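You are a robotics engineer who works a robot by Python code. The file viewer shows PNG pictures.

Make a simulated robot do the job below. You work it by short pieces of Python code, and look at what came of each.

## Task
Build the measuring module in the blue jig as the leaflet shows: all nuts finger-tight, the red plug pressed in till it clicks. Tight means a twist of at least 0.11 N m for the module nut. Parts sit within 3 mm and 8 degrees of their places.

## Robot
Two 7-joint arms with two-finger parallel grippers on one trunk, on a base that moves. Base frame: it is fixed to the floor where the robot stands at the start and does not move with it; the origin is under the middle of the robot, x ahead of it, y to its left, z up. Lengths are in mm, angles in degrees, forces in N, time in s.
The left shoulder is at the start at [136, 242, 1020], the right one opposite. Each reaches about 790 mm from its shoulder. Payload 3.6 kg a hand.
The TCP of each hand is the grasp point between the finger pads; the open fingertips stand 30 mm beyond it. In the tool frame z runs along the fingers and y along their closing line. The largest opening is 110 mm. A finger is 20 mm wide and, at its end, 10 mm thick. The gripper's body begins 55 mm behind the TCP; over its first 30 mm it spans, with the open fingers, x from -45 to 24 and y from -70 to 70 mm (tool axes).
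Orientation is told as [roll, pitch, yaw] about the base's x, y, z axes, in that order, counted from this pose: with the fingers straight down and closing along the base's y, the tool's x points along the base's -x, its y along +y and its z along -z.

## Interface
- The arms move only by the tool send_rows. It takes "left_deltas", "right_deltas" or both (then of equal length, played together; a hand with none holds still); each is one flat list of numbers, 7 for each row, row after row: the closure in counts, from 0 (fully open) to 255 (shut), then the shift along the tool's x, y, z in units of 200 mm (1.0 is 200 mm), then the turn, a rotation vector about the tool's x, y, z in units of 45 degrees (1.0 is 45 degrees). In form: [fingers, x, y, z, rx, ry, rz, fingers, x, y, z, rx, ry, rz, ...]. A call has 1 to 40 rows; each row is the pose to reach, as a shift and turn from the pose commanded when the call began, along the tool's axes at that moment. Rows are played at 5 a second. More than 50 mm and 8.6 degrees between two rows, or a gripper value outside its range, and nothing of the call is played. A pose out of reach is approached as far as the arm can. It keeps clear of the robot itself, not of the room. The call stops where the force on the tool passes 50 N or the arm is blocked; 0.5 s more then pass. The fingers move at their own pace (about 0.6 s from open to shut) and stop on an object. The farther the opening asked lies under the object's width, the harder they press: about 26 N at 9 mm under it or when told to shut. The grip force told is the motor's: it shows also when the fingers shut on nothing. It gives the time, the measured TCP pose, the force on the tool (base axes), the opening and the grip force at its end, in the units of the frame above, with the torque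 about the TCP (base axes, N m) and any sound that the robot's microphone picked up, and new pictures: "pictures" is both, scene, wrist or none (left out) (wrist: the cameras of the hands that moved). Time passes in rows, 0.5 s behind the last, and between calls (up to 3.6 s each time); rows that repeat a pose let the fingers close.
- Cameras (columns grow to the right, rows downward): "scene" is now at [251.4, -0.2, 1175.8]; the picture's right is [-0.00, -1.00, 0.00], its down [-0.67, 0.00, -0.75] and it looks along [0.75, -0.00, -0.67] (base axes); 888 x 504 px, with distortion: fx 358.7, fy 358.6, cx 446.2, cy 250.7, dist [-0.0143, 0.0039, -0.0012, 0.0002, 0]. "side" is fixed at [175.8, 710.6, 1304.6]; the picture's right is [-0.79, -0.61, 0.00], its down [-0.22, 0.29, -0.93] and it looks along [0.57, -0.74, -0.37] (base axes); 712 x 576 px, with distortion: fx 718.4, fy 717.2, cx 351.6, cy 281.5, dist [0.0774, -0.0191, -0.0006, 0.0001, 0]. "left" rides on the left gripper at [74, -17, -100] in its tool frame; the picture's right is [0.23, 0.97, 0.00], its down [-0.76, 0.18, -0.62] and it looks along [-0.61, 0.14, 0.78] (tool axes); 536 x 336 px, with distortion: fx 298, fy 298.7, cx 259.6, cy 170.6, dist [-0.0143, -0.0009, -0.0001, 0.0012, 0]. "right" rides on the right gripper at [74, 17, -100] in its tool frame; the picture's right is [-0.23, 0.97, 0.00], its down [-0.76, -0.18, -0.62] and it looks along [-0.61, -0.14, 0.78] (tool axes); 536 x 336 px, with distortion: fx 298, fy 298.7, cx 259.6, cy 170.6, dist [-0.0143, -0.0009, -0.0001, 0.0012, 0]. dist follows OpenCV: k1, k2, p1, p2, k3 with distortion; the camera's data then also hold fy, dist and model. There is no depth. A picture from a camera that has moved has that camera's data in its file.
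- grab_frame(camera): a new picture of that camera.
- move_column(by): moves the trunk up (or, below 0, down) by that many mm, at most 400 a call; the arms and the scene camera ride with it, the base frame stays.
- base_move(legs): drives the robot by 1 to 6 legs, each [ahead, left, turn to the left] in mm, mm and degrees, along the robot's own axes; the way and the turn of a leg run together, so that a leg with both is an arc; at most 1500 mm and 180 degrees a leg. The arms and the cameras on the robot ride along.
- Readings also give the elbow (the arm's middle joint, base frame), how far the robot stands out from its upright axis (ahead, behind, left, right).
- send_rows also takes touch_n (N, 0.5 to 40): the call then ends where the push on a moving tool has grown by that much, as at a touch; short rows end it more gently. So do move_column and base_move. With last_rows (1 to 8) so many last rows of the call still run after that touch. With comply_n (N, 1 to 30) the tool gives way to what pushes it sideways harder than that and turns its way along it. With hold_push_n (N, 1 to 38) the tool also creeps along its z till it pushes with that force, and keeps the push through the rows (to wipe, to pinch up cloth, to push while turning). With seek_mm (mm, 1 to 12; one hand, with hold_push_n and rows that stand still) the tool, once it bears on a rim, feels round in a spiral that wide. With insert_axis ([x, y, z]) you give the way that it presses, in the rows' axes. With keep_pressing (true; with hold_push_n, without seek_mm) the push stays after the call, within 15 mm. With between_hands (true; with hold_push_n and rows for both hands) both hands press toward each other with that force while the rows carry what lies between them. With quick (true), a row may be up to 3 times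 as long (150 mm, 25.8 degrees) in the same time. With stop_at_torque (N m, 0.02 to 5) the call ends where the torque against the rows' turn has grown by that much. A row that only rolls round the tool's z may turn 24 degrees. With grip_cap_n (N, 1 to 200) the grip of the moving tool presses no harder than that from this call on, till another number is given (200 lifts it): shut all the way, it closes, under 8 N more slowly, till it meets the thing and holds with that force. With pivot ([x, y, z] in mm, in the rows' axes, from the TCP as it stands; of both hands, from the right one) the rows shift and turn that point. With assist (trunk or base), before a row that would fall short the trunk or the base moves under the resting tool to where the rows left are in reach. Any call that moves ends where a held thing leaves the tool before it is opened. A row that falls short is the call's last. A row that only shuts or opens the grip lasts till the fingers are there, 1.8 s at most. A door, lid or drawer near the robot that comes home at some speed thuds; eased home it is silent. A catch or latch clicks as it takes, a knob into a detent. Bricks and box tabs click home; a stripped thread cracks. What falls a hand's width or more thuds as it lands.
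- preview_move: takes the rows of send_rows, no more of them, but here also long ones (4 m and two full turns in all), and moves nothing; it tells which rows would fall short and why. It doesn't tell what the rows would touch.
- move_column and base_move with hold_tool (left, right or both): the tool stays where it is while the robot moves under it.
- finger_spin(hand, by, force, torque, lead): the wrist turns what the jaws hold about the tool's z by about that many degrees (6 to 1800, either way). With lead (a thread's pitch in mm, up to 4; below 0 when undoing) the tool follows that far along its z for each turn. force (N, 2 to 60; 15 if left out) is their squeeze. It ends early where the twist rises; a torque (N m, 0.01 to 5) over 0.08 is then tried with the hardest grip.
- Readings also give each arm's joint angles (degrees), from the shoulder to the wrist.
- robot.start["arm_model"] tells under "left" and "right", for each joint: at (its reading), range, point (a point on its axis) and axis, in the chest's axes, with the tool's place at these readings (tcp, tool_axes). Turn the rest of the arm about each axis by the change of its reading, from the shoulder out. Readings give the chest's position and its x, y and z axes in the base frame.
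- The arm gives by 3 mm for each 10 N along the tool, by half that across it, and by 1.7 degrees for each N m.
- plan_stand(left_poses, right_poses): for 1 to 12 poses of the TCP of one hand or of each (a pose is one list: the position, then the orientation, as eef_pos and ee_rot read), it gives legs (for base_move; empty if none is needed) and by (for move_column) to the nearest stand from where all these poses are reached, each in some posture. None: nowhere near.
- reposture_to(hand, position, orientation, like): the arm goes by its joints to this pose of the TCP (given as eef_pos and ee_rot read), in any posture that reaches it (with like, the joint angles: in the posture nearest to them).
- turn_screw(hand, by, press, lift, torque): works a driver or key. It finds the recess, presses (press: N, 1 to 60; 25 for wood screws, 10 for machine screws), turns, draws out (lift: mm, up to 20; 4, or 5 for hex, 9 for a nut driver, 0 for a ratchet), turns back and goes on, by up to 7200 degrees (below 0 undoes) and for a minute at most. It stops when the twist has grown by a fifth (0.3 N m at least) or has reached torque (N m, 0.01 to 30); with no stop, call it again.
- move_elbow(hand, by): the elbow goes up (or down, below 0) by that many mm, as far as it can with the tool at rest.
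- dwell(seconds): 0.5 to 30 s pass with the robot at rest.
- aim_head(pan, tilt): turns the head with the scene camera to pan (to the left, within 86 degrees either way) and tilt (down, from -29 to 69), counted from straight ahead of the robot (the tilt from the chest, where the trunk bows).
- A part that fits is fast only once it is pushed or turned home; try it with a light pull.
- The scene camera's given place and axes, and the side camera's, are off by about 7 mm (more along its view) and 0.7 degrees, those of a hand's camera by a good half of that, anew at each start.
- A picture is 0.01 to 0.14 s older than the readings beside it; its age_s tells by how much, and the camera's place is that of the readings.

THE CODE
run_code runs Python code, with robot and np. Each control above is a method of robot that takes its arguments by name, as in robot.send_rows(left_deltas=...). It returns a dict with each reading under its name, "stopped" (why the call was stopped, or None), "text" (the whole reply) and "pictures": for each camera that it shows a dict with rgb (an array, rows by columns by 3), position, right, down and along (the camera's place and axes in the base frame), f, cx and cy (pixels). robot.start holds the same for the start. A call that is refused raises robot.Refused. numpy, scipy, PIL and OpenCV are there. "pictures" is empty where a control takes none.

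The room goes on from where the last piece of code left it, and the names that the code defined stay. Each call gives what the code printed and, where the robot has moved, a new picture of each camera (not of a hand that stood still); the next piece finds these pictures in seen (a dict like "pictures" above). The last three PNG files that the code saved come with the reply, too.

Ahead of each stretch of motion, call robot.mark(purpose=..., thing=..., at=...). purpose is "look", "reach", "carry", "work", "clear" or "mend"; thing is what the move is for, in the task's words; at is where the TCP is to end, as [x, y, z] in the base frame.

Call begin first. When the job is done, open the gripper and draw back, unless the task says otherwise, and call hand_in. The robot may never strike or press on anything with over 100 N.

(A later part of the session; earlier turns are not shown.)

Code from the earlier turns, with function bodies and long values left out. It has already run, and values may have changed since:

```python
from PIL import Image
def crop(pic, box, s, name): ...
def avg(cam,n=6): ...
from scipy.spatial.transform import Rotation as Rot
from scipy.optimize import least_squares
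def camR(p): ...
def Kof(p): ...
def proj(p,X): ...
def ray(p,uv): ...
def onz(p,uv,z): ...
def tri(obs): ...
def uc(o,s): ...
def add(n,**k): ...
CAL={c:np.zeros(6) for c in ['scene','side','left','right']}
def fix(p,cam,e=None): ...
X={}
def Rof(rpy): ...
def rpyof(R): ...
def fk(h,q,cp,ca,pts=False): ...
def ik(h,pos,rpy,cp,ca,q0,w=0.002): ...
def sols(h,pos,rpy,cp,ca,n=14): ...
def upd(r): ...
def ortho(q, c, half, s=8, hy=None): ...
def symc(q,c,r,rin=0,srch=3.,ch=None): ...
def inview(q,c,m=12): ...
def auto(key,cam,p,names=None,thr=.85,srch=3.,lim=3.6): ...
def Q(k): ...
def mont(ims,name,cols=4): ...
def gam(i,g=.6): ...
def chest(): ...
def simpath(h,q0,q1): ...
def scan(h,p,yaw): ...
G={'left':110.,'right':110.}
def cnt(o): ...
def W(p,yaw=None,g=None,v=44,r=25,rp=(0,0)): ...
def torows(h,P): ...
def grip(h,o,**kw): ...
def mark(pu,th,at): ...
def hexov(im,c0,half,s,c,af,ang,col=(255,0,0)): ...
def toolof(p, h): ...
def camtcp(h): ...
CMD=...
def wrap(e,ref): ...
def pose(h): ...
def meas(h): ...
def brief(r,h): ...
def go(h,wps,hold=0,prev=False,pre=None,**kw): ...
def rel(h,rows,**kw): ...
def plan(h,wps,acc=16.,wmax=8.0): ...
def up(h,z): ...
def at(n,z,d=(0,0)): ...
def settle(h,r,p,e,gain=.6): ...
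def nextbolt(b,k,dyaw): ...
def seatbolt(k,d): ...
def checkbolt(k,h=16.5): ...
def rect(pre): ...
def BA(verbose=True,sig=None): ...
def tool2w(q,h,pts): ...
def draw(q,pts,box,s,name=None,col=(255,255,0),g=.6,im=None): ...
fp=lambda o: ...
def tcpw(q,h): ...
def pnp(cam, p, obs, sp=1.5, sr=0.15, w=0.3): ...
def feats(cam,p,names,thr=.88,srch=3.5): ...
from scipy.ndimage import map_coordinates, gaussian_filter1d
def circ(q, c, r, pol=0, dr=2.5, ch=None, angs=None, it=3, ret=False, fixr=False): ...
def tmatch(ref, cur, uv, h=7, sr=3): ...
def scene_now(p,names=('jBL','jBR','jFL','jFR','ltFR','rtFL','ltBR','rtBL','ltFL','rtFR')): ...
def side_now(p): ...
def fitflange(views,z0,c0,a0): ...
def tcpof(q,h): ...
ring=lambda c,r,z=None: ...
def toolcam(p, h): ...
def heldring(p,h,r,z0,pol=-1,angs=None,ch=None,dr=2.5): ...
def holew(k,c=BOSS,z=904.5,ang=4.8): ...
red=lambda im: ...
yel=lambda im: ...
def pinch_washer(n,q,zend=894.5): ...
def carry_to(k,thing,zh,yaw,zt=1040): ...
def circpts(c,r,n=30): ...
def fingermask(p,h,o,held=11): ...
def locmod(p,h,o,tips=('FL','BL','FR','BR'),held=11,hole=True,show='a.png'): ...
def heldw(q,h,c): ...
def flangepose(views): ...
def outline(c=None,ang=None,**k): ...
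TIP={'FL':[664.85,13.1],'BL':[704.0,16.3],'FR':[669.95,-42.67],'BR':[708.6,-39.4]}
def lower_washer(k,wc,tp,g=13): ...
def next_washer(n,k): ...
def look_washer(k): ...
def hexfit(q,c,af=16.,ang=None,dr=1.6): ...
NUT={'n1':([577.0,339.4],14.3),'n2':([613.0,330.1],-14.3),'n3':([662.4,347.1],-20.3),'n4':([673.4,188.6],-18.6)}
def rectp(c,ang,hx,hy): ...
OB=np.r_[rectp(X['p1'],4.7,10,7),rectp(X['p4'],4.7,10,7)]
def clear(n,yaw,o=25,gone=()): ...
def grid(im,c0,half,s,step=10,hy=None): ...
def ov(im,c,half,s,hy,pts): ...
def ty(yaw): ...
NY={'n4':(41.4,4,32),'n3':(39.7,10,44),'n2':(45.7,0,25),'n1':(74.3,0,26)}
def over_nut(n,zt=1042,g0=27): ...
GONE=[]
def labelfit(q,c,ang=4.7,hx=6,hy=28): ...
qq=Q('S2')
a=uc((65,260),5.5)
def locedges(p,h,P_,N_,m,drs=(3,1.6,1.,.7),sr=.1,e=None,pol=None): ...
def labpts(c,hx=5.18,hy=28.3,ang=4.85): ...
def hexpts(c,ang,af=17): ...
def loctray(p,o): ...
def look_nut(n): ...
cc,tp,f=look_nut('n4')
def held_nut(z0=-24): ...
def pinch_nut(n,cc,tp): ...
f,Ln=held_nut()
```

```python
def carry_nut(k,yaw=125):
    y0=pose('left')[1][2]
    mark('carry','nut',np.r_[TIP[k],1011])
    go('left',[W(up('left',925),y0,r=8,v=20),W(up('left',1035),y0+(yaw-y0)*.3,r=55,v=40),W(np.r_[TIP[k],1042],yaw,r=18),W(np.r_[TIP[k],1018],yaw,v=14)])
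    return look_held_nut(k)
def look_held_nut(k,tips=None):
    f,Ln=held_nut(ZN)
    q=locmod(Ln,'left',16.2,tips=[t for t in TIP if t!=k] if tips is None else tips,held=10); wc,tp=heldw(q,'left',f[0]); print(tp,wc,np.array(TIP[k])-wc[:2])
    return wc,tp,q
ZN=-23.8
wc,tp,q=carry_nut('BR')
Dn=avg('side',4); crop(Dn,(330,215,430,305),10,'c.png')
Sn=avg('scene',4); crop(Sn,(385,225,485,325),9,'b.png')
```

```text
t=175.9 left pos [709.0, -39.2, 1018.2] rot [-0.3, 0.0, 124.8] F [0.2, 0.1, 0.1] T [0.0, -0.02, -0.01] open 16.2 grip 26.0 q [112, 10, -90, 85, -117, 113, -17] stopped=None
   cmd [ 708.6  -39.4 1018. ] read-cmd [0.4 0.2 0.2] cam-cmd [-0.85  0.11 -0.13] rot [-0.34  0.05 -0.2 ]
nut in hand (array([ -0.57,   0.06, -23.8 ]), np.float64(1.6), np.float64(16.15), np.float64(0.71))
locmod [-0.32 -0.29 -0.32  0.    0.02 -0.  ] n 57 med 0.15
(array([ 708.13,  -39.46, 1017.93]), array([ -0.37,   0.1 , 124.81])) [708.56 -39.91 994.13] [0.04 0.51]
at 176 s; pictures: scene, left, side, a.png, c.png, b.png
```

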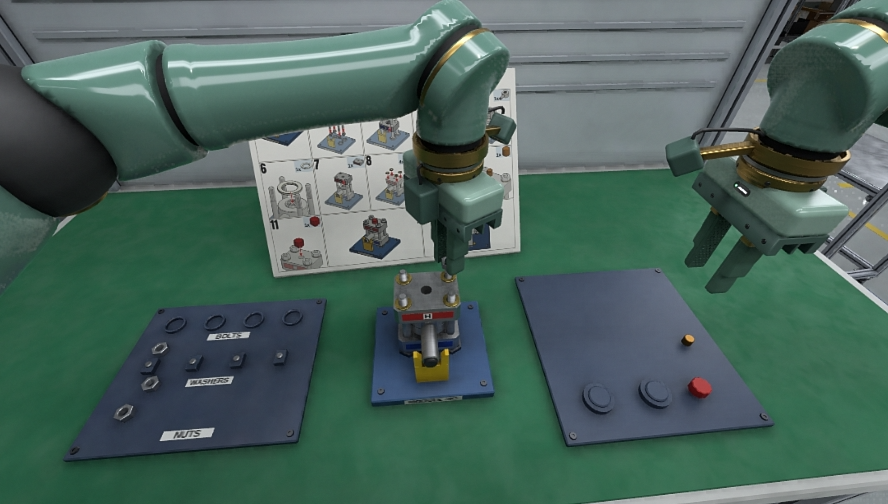

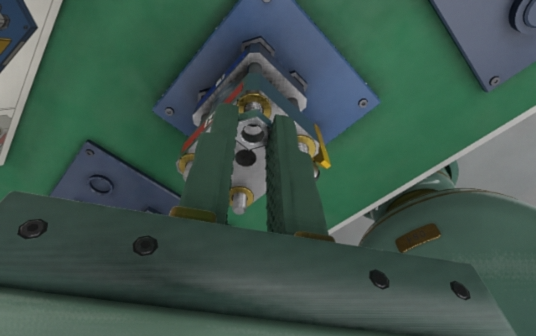

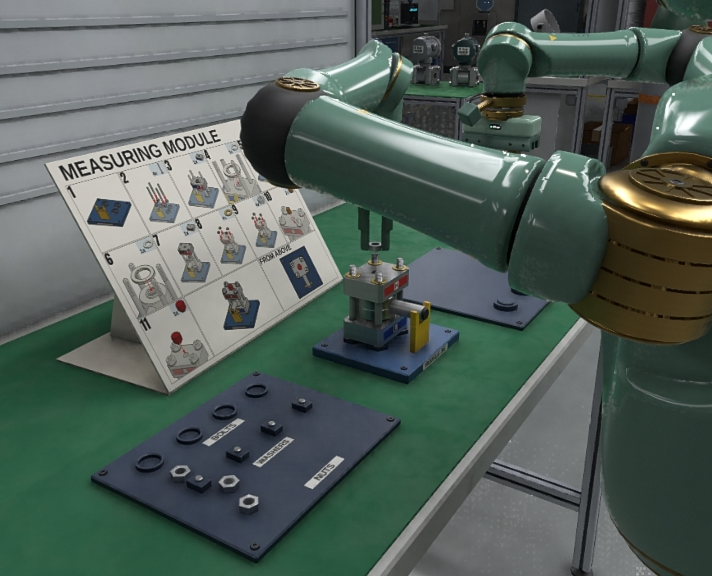

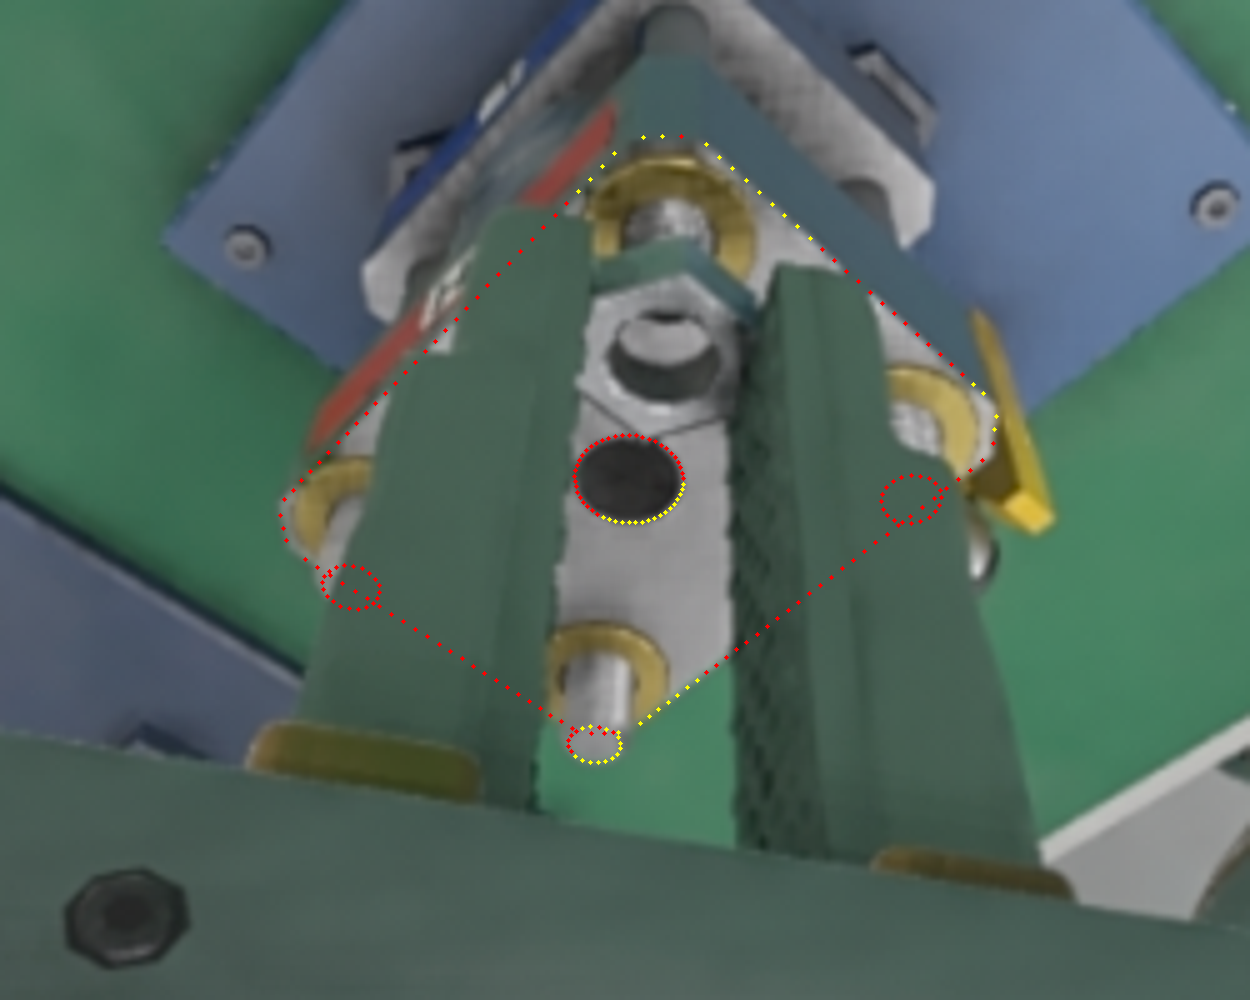

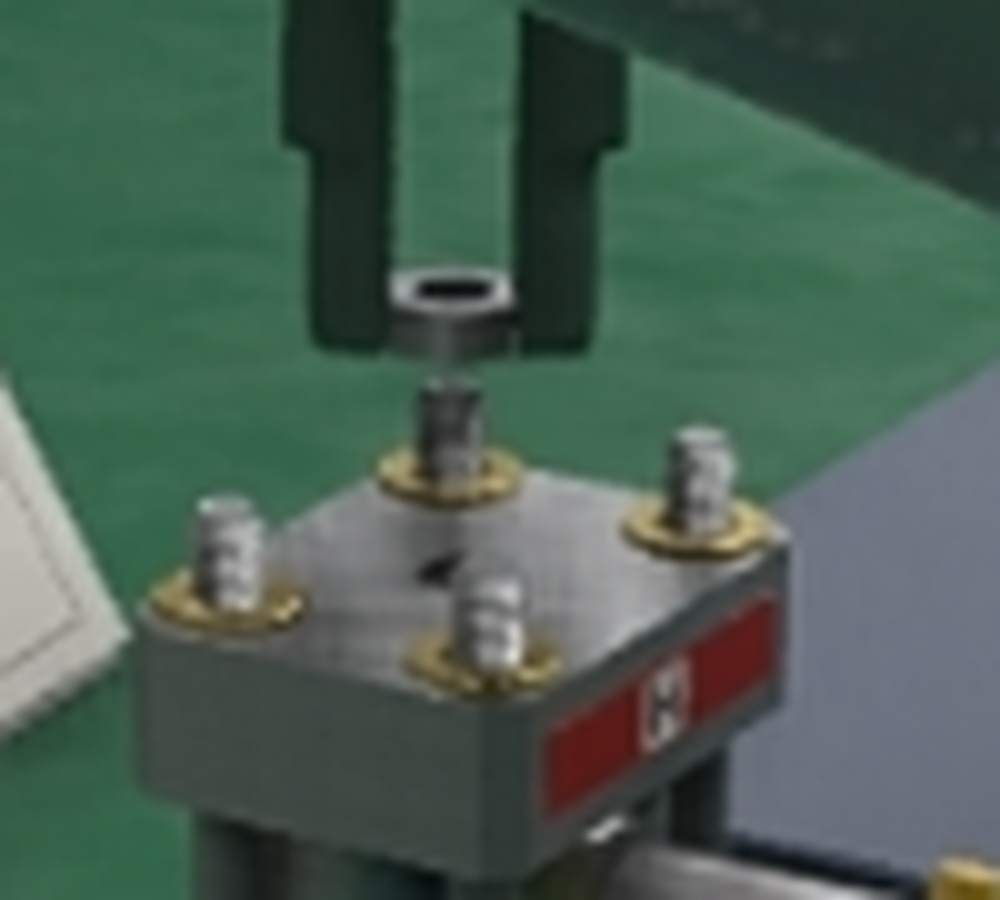

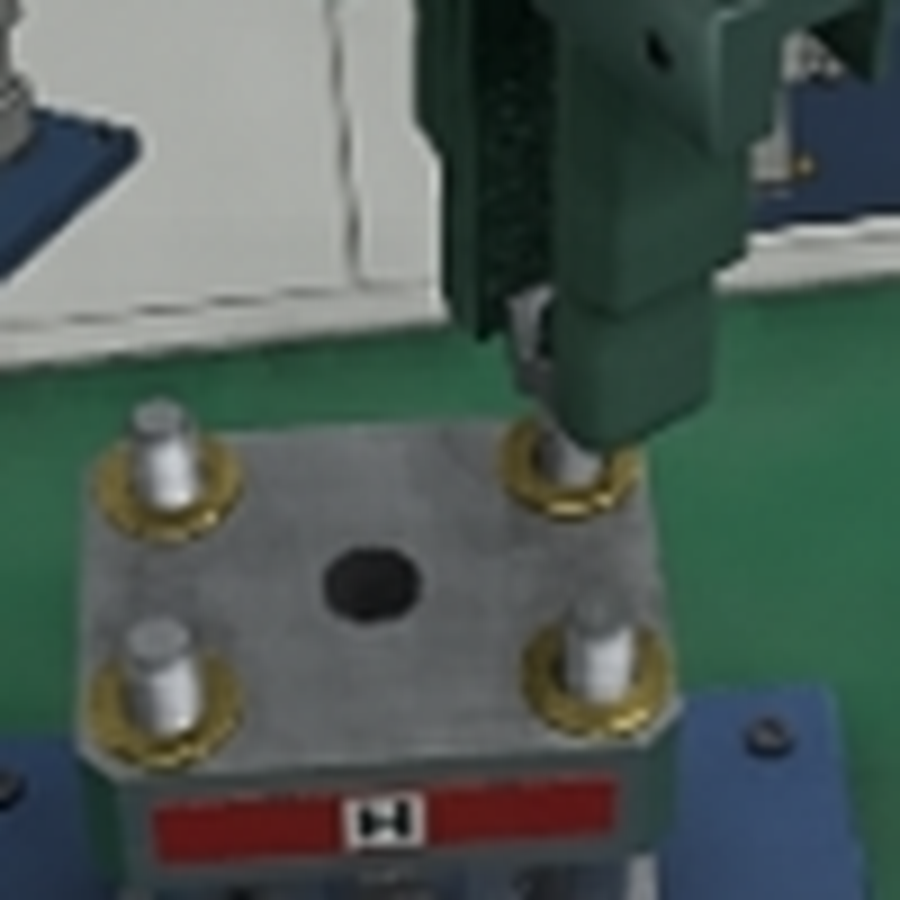

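```python
def set_nut(k,tp,c=(-.1,-.18),yaw=125):
    CMD['left']=[tp[0].copy(),wrap(tp[1],[0,0,yaw])]
    Rz=Rot.from_euler('z',yaw,degrees=True).as_matrix()[:2,:2]; p=np.array(TIP[k])-Rz@np.array(c[:2]); print('corr',p-tp[0][:2]); assert np.hypot(*(p-tp[0][:2]))<4.5
    return go('left',[W(np.r_[p,1015],yaw,v=2.5,r=.5),W(np.r_[p,1006],yaw,v=1.3)],touch_n=4)
r=set_nut('BR',tp)
Dn=avg('side',4); crop(Dn,(345,230,410,290),14,'c.png')
Ln=avg('left',4); crop(Ln,(190,60,330,180),7,'b.png')
```

```text
corr [0.26 0.04]
t=178.5 left pos [707.5, -39.9, 1006.7] rot [0.1, -0.3, 125.3] F [-1.1, -0.4, -0.7] T [0.01, -0.01, 0.0] open 16.2 grip 26.1 q [110, 10, -91, 85, -117, 112, -16] stopped=stopped in row 9 (left hand): the force on the tool changed by as much as was asked; the commanded pose now lies on the row's line, as far along as the tool got
   cmd [ 708.4   -39.42 1006.  ] read-cmd [-0.9  -0.48  0.7 ] cam-cmd [ 0.52  0.3  -0.06] rot [ 0.05 -0.24  0.33]
at 178 s; pictures: scene, left, side, c.png, b.png
```

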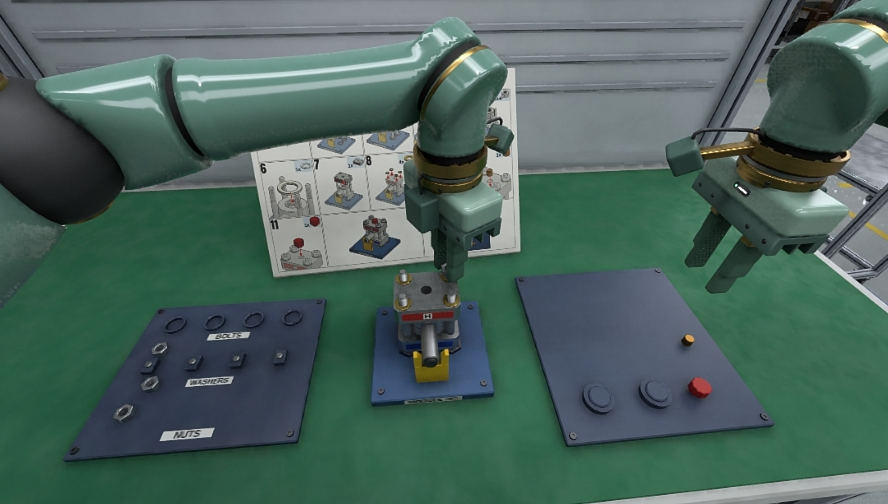

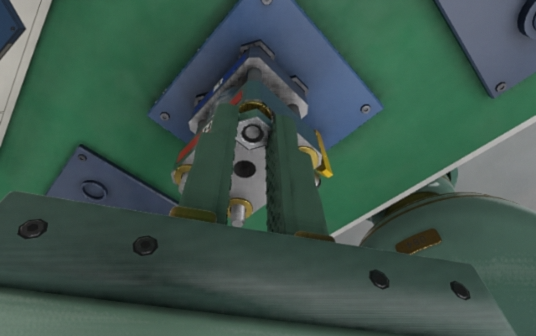

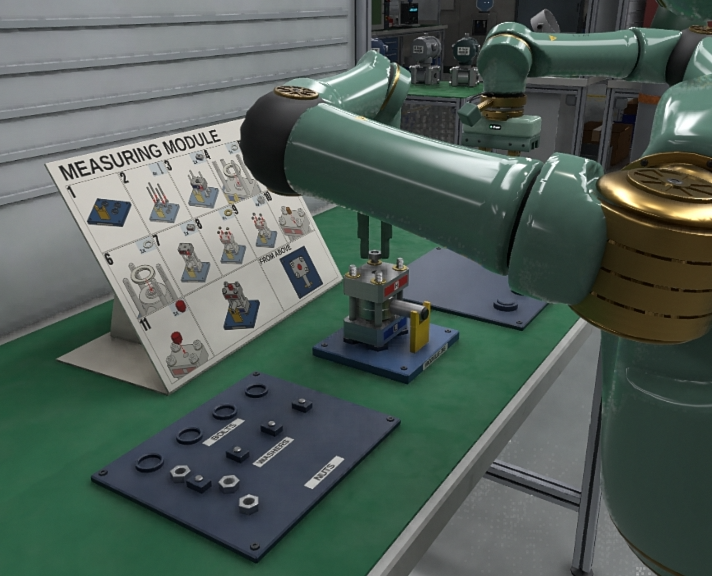

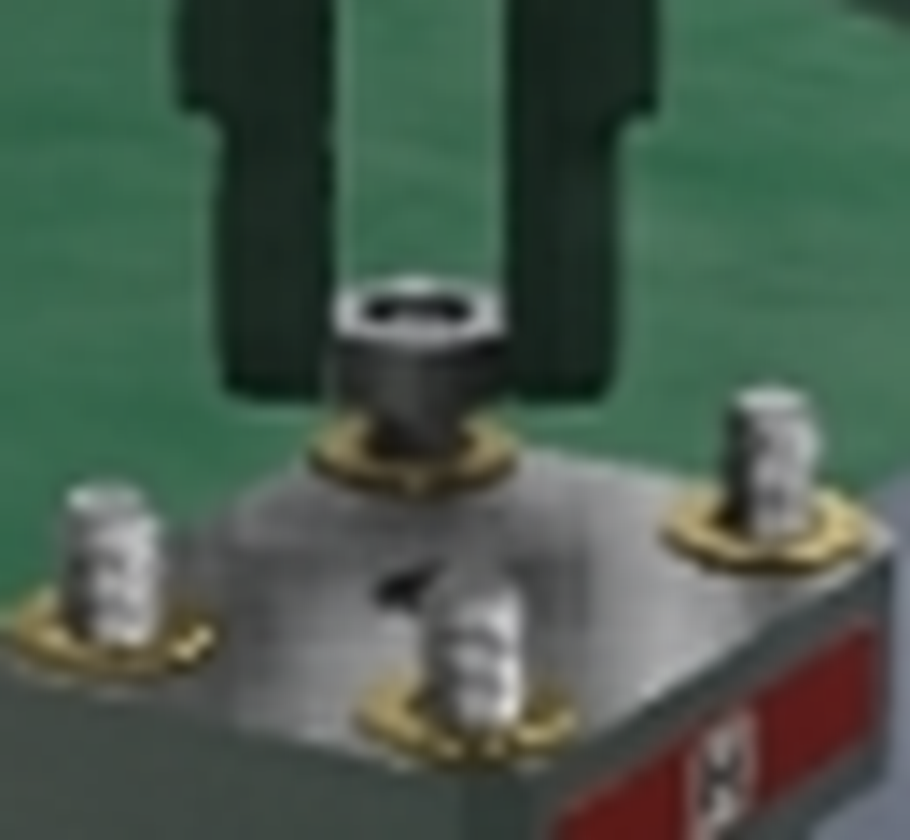

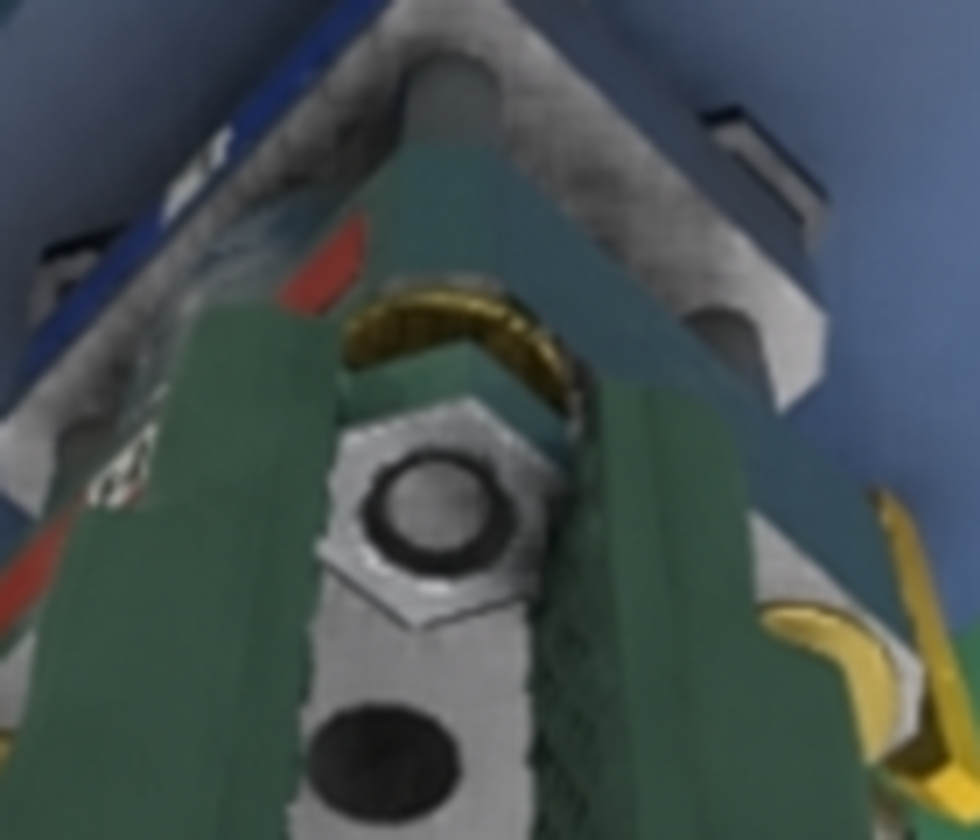

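```python
def spin(by,torque=.2,lead=1.5,**kw):
    r=upd(robot.finger_spin(hand='left',by=by,lead=lead,torque=torque,**kw)); brief(r,'left'); print(r['stopped'])
    ref=CMD['left'][1].copy(); ref[2]=100; CMD['left'][1]=ref
    mp,me,c=meas('left'); CMD['left']=[mp,me]; G['left']=r['left_opening']; print('   now',mp,me); return r
mark('work','nut',np.r_[TIP['BR'],1001])
r=spin(720)
print(r['text'])
Dn=avg('side',4); crop(Dn,(345,230,410,290),14,'c.png')
Ln=avg('left',4); crop(Ln,(190,60,330,180),7,'b.png')
```

```text
t=221.4 left pos [707.7, -37.5, 1004.2] rot [0.8, 0.3, 124.5] F [-0.3, 0.1, 0.0] T [0.01, 0.0, 0.0] open 26.4 grip 0.1 q [119, 9, -103, 85, -101, 98, -13] stopped=None fingers rolled: 720.0 strokes: 6
None
   now [ 707.88  -38.25 1003.89] [  0.8    0.33 124.53]
t: 221.4
left_eef_pos: [707.7, -37.5, 1004.2]
left_ee_rot: [0.8, 0.3, 124.5]
left_wrist_force: [-0.3, 0.1, 0.0]
left_mean force: [-0.19, 0.02, -0.1]
left_torque: [0.01, 0.0, 0.0]
left_opening: 26.4
left_grasp_force: 0.1
left_joint angles: [118.7, 9.4, -102.8, 85.4, -100.9, 97.9, -12.6]
left_elbow: [597.0, 230.8, 1225.5]
right_eef_pos: [677.3, -330.0, 1027.6]
right_ee_rot: [-0.1, 0.0, -85.5]
right_wrist_force: [0.3, -0.9, 0.0]
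right_mean force: [0.08, -0.08, -0.08]
right_torque: [-0.01, -0.03, -0.02]
right_opening: 30.1
right_grasp_force: 0.1
right_joint angles: [125.5, 59.2, -105.3, 110.2, -112.7, 111.4, -81.4]
right_elbow: [468.1, -532.0, 1203.4]
trunk travel left (down, up): [-253.0, 510.0]
robot x, y, heading: [207.7, -38.5, -0.1]
stands out: [581.0, 318.0, 329.0, 567.0]
chest position: [278.1, -35.2, 1139.2]
chest axes: [[0.9811, 0.0, -0.1935], [0.0, 1.0, 0.0001], [0.1935, -0.0002, 0.9811]]
head pan, tilt: [-0.1, 41.7]
fingers rolled: 720.0
strokes: 6
at 221 s; pictures: scene, left, side, c.png, b.png
```

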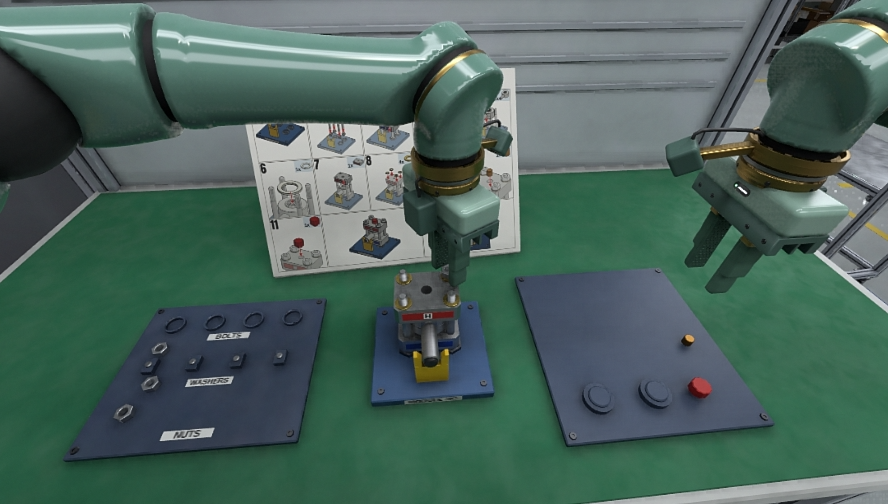

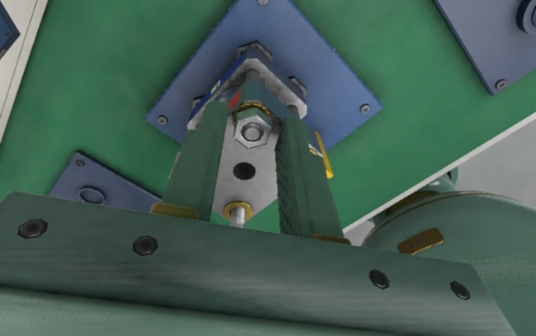

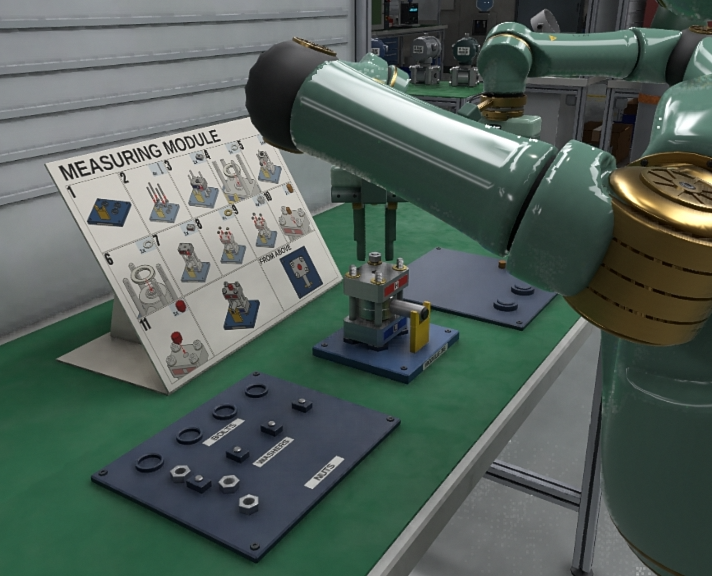

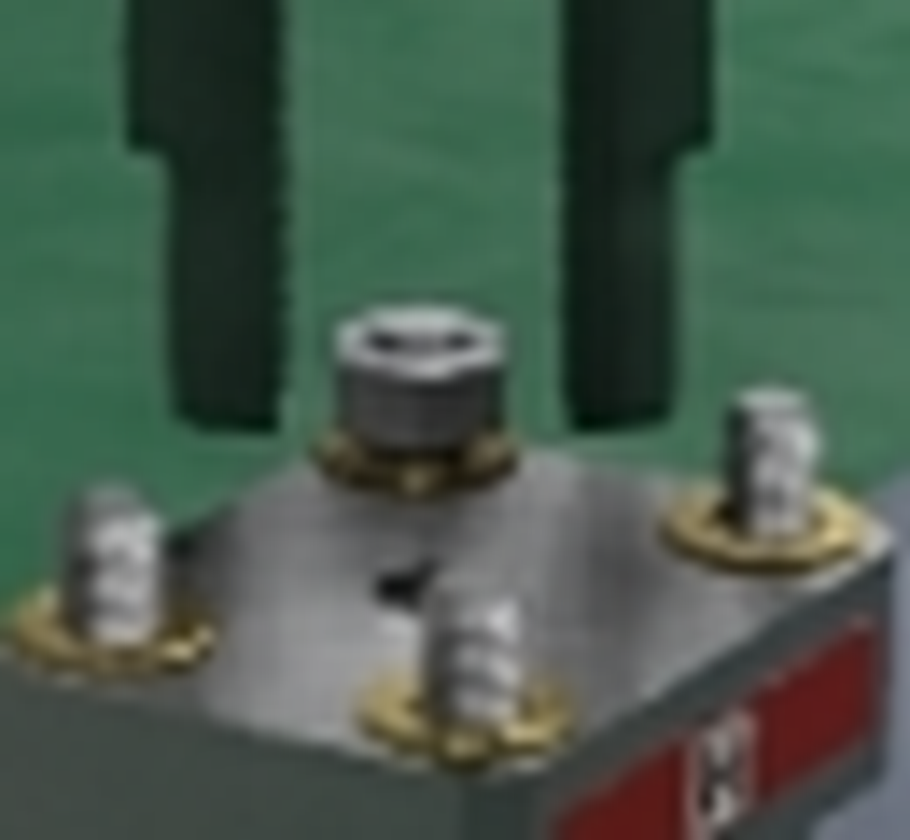

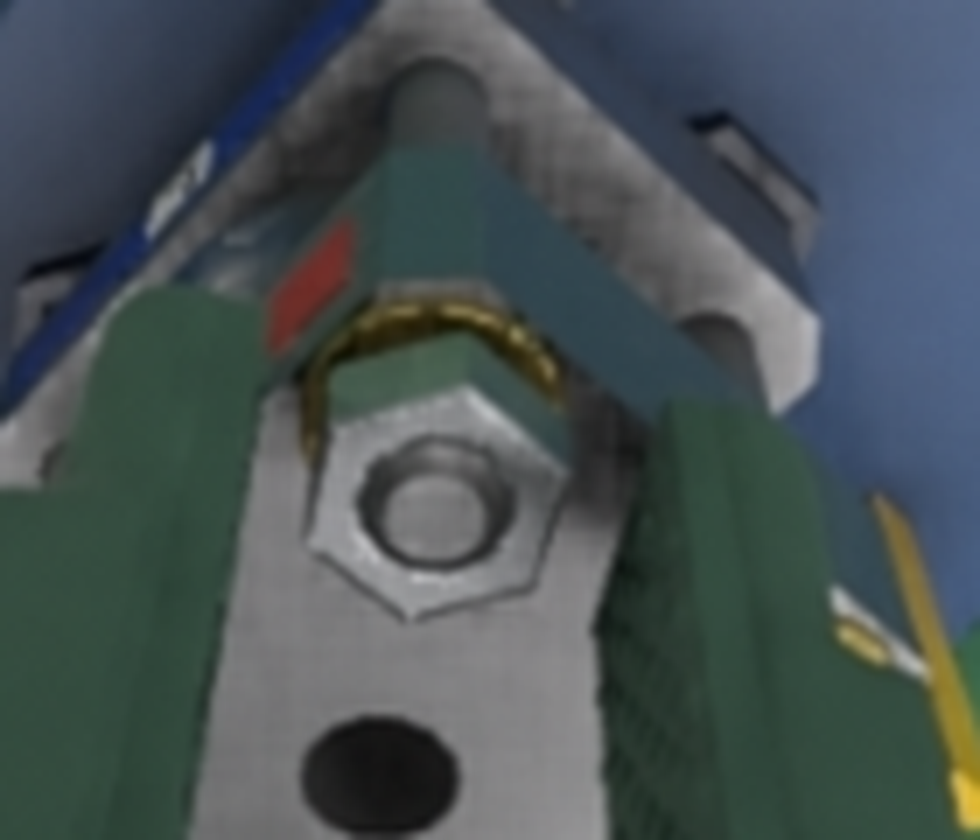

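```python
r=spin(1080)
print([l for l in r['text'].split('\n') if not l.startswith(('left_','right_'))])
Dn=avg('side',4); crop(Dn,(345,230,410,290),14,'c.png')
Ln=avg('left',4); crop(Ln,(190,60,330,180),7,'b.png')
```

```text
t=273.0 left pos [707.7, -38.9, 1000.4] rot [1.0, 1.4, 90.7] F [-0.7, 0.3, -0.2] T [0.02, 0.0, 0.0] open 27.2 grip 0.0 q [120, 9, -106, 85, -96, 94, -46] stopped=it turns too hard, or the strokes slip, at about 0.17 N m fingers rolled: 735.0 strokes: 7
it turns too hard, or the strokes slip, at about 0.17 N m
   now [ 708.83  -39.72 1000.92] [ 0.91  1.41 90.72]
['t: 273.0', 'trunk travel left (down, up): [-253.0, 510.0]', 'robot x, y, heading: [207.7, -38.5, -0.1]', 'stands out: [561.0, 318.0, 329.0, 567.0]', 'chest position: [278.1, -35.2, 1139.2]', 'chest axes: [[0.9811, 0.0, -0.1935], [0.0, 1.0, 0.0001], [0.1935, -0.0002, 0.9811]]', 'head pan, tilt: [-0.1, 41.7]', 'fingers rolled: 735.0', 'strokes: 7', 'stopped: it turns too hard, or the strokes slip, at about 0.17 N m']
at 273 s; pictures: scene, left, side, c.png, b.png
```

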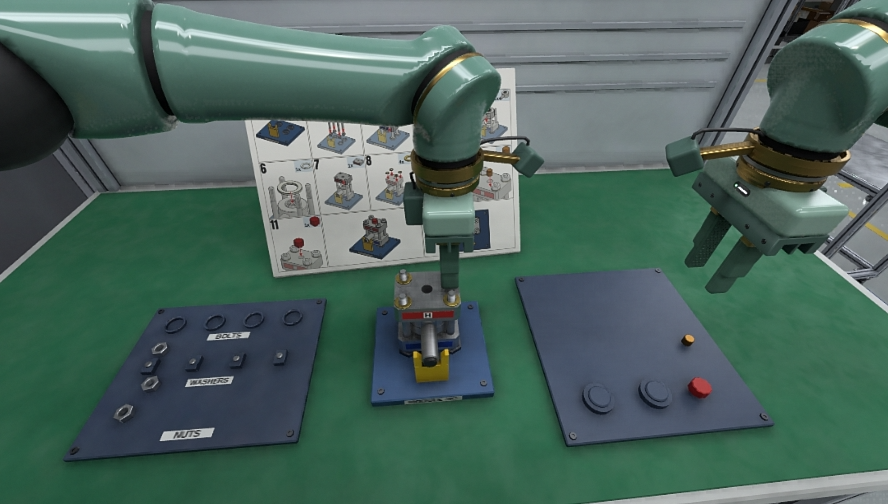

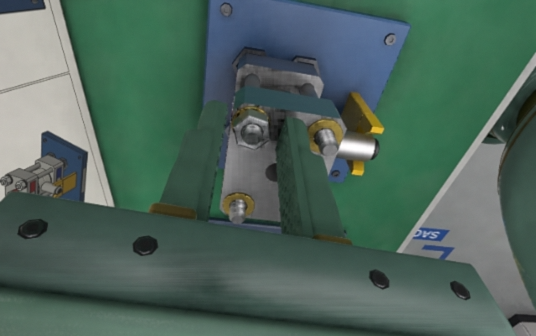

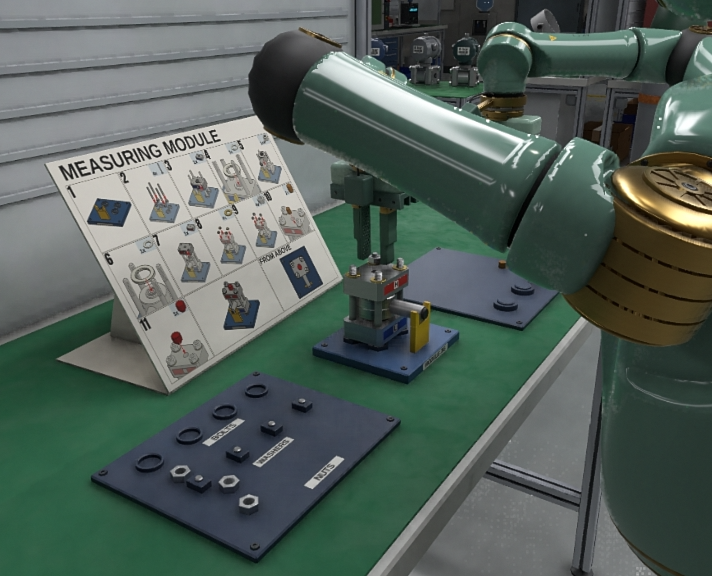

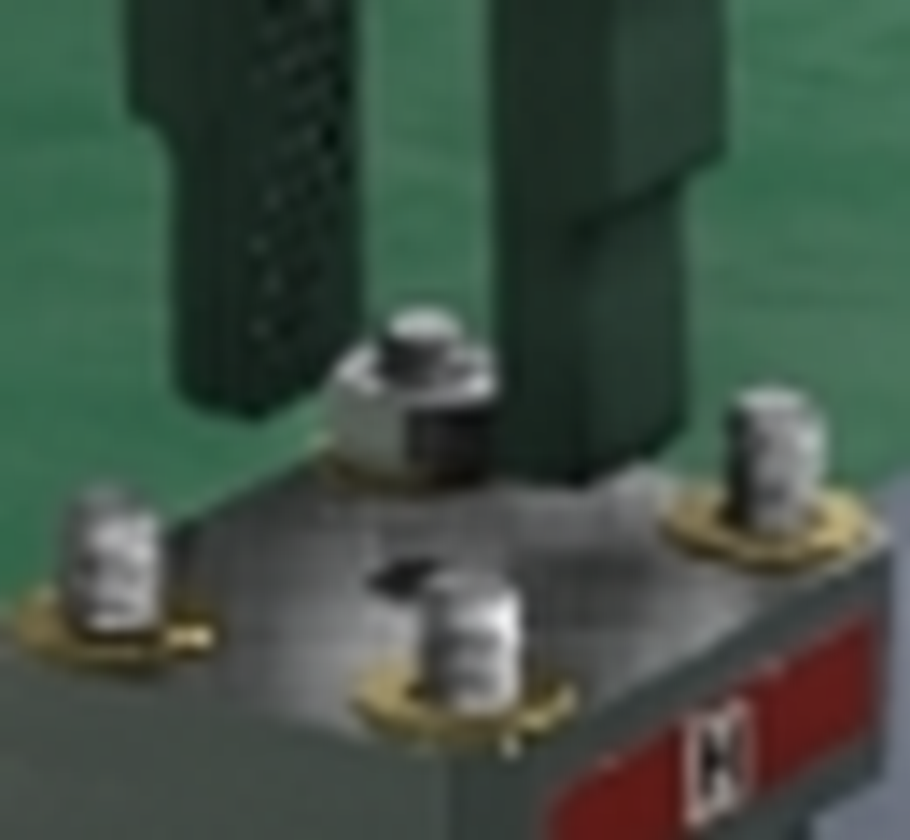

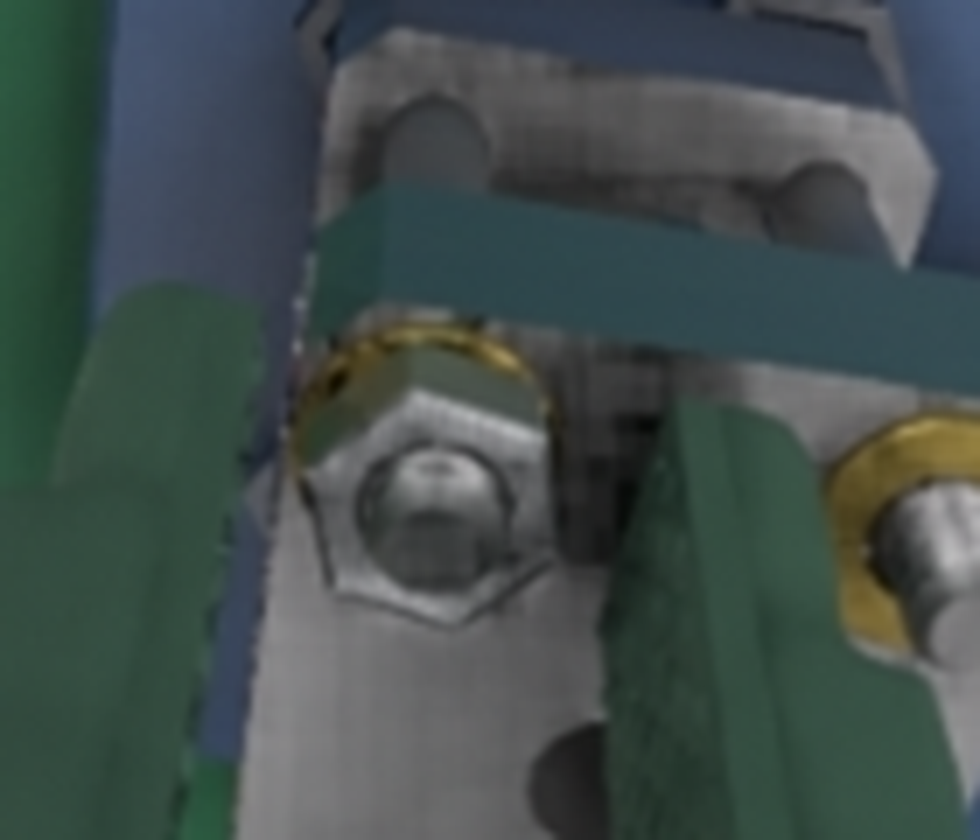

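```python
mark('clear','nut',up('left',1030))
cc,tp,f=over_nut('n1',g0=27)
S22=avg('scene'); D22=avg('side'); qs=scene_now(S22)
print(flangepose([(qs,None)]))
crop(S22,(385,255,475,380),8,'b.png')
```

```text
t=277.0 left pos [573.6, 338.4, 914.6] rot [0.0, 0.2, 74.3] F [-0.8, 0.2, 0.5] T [-0.02, 0.03, 0.01] open 26.3 grip 0.1 q [133, 85, -130, 130, -123, 99, -92] stopped=None
   cmd [577.  339.4 916. ] read-cmd [-3.4 -1.  -1.4] cam-cmd [-2.97 -0.   -0.26] rot [-0.06  0.19  0.01]
locedges [-1.24  0.26  0.32  0.09 -0.01 -0.1 ] n 100 med 0.18
(array([577.11, 339.42, 875.55]), np.float64(15.0), np.float64(16.94), np.float64(0.95)) (array([575.17, 339.63, 915.54]), array([-0.21,  0.24, 74.4 ]))
scene refs 8 0.15
[686.87 -13.41 968.32   1.     0.65   4.  ]
at 277 s; pictures: scene, left, side, a.png, b.png
```

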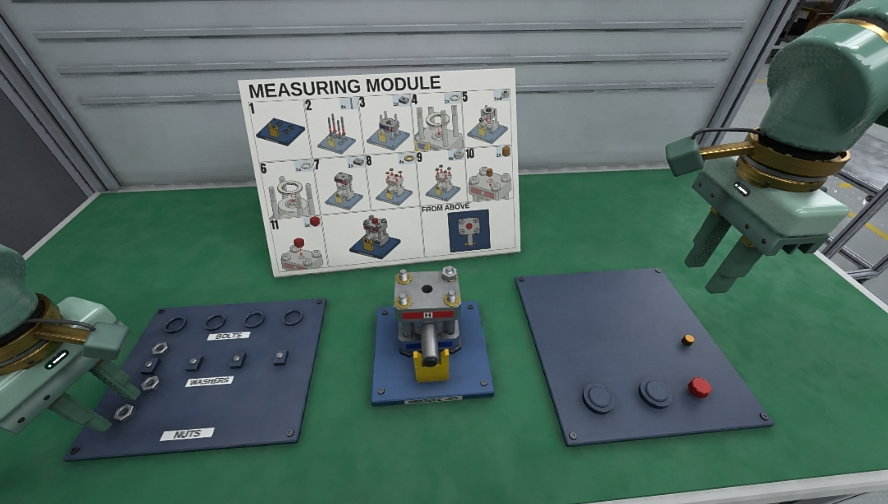

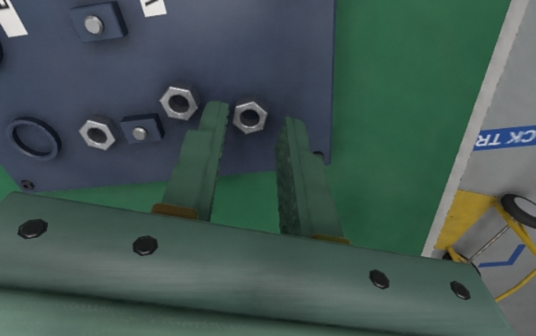

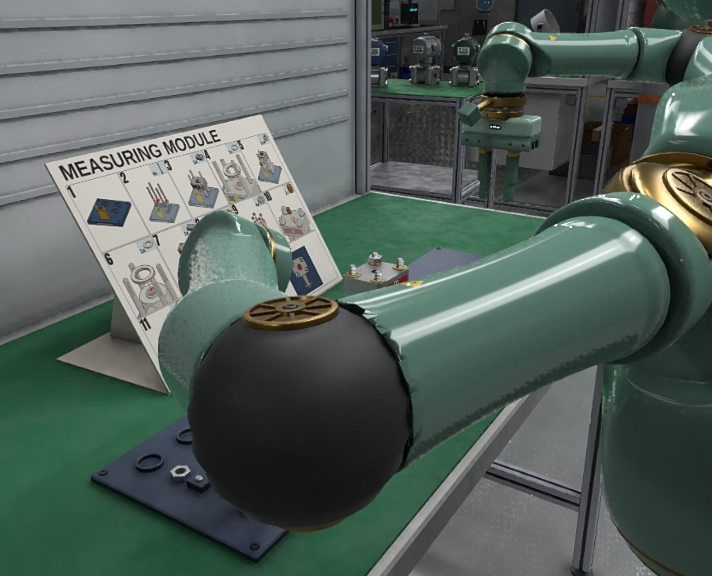

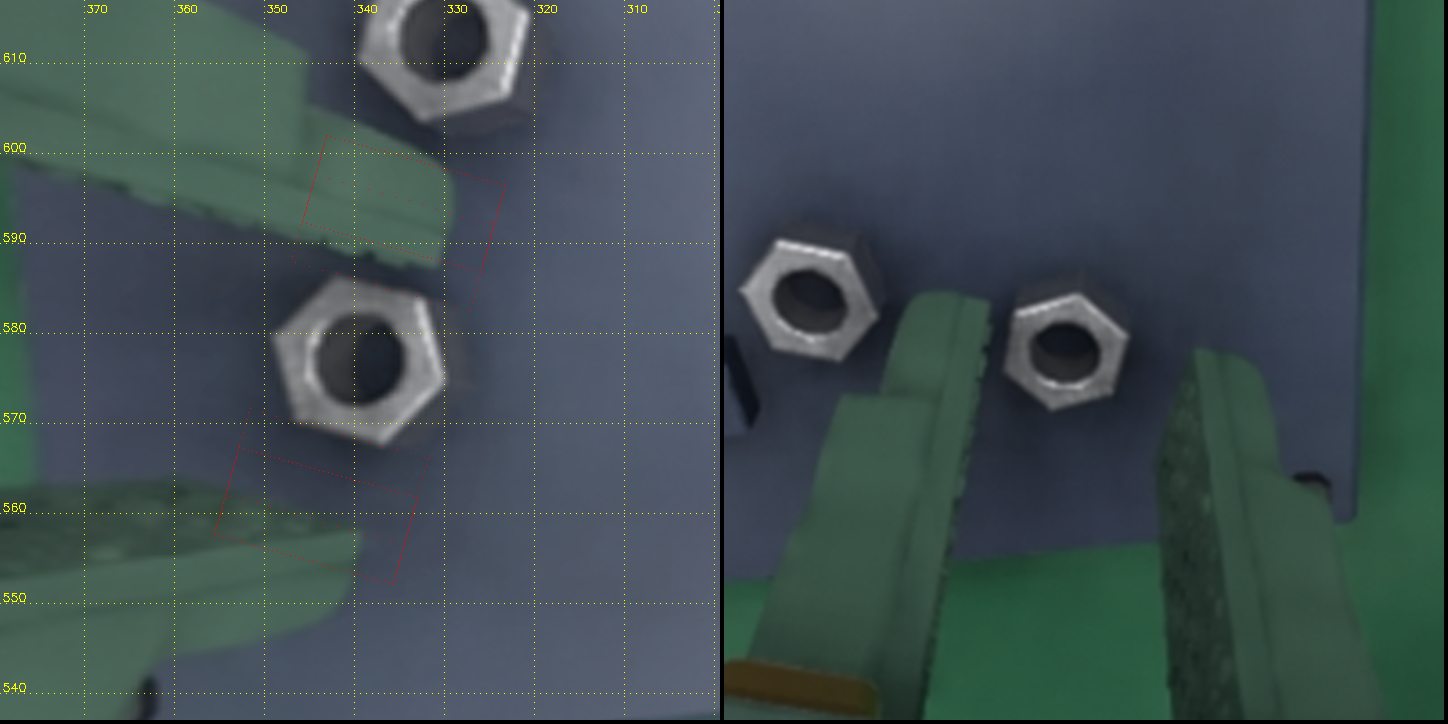

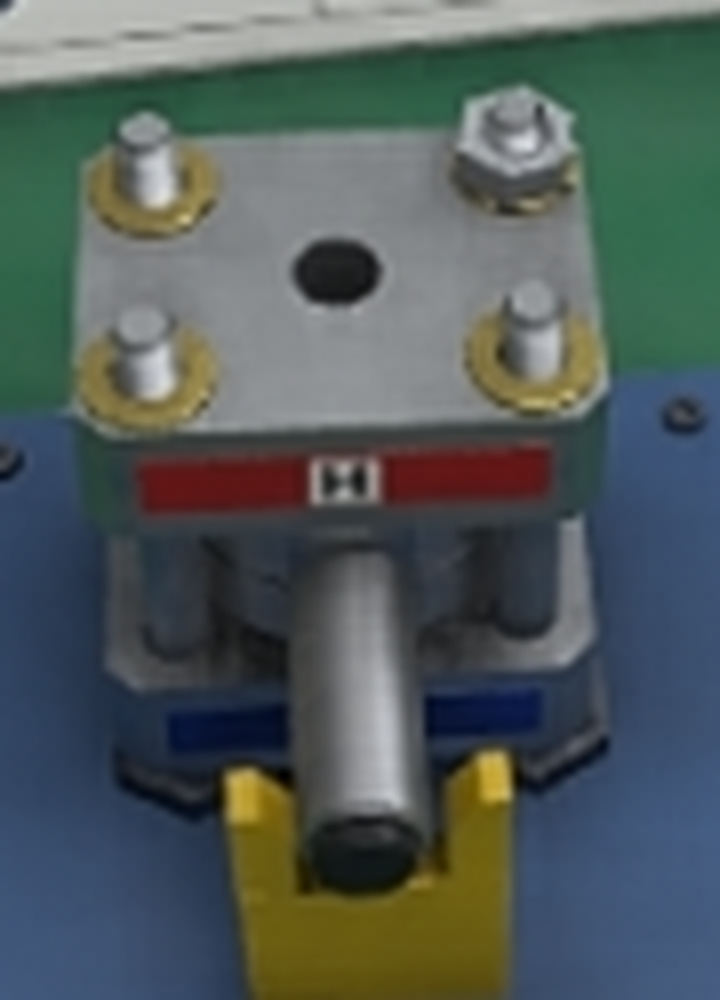

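```python
import inspect
r=pinch_nut('n1',cc,tp)
print(r is None)
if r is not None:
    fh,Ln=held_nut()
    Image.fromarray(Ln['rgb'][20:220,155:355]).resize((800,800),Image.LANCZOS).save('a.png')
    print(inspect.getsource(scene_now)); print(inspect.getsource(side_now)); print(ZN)
```

```text
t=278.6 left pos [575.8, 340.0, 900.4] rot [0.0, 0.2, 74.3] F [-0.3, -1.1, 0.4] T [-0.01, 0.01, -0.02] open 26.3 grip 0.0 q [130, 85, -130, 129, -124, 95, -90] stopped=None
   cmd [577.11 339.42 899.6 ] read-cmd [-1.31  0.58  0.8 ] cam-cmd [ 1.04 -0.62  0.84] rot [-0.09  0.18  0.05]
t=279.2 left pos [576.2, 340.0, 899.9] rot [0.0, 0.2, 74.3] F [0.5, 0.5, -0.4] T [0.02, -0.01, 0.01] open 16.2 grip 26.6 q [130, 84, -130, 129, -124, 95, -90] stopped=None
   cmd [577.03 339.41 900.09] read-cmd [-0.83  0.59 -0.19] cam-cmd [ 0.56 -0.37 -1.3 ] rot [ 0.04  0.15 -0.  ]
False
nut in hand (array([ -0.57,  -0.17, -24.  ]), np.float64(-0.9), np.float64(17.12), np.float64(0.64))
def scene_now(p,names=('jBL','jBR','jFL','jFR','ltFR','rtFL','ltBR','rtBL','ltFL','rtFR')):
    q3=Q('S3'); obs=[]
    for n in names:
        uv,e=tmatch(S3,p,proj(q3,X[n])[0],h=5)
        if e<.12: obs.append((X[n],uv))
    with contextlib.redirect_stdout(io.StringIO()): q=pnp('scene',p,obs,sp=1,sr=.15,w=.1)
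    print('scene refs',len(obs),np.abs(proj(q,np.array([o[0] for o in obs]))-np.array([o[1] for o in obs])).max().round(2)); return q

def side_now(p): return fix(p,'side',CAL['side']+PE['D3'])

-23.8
at 279 s; pictures: scene, left, side, a.png
```

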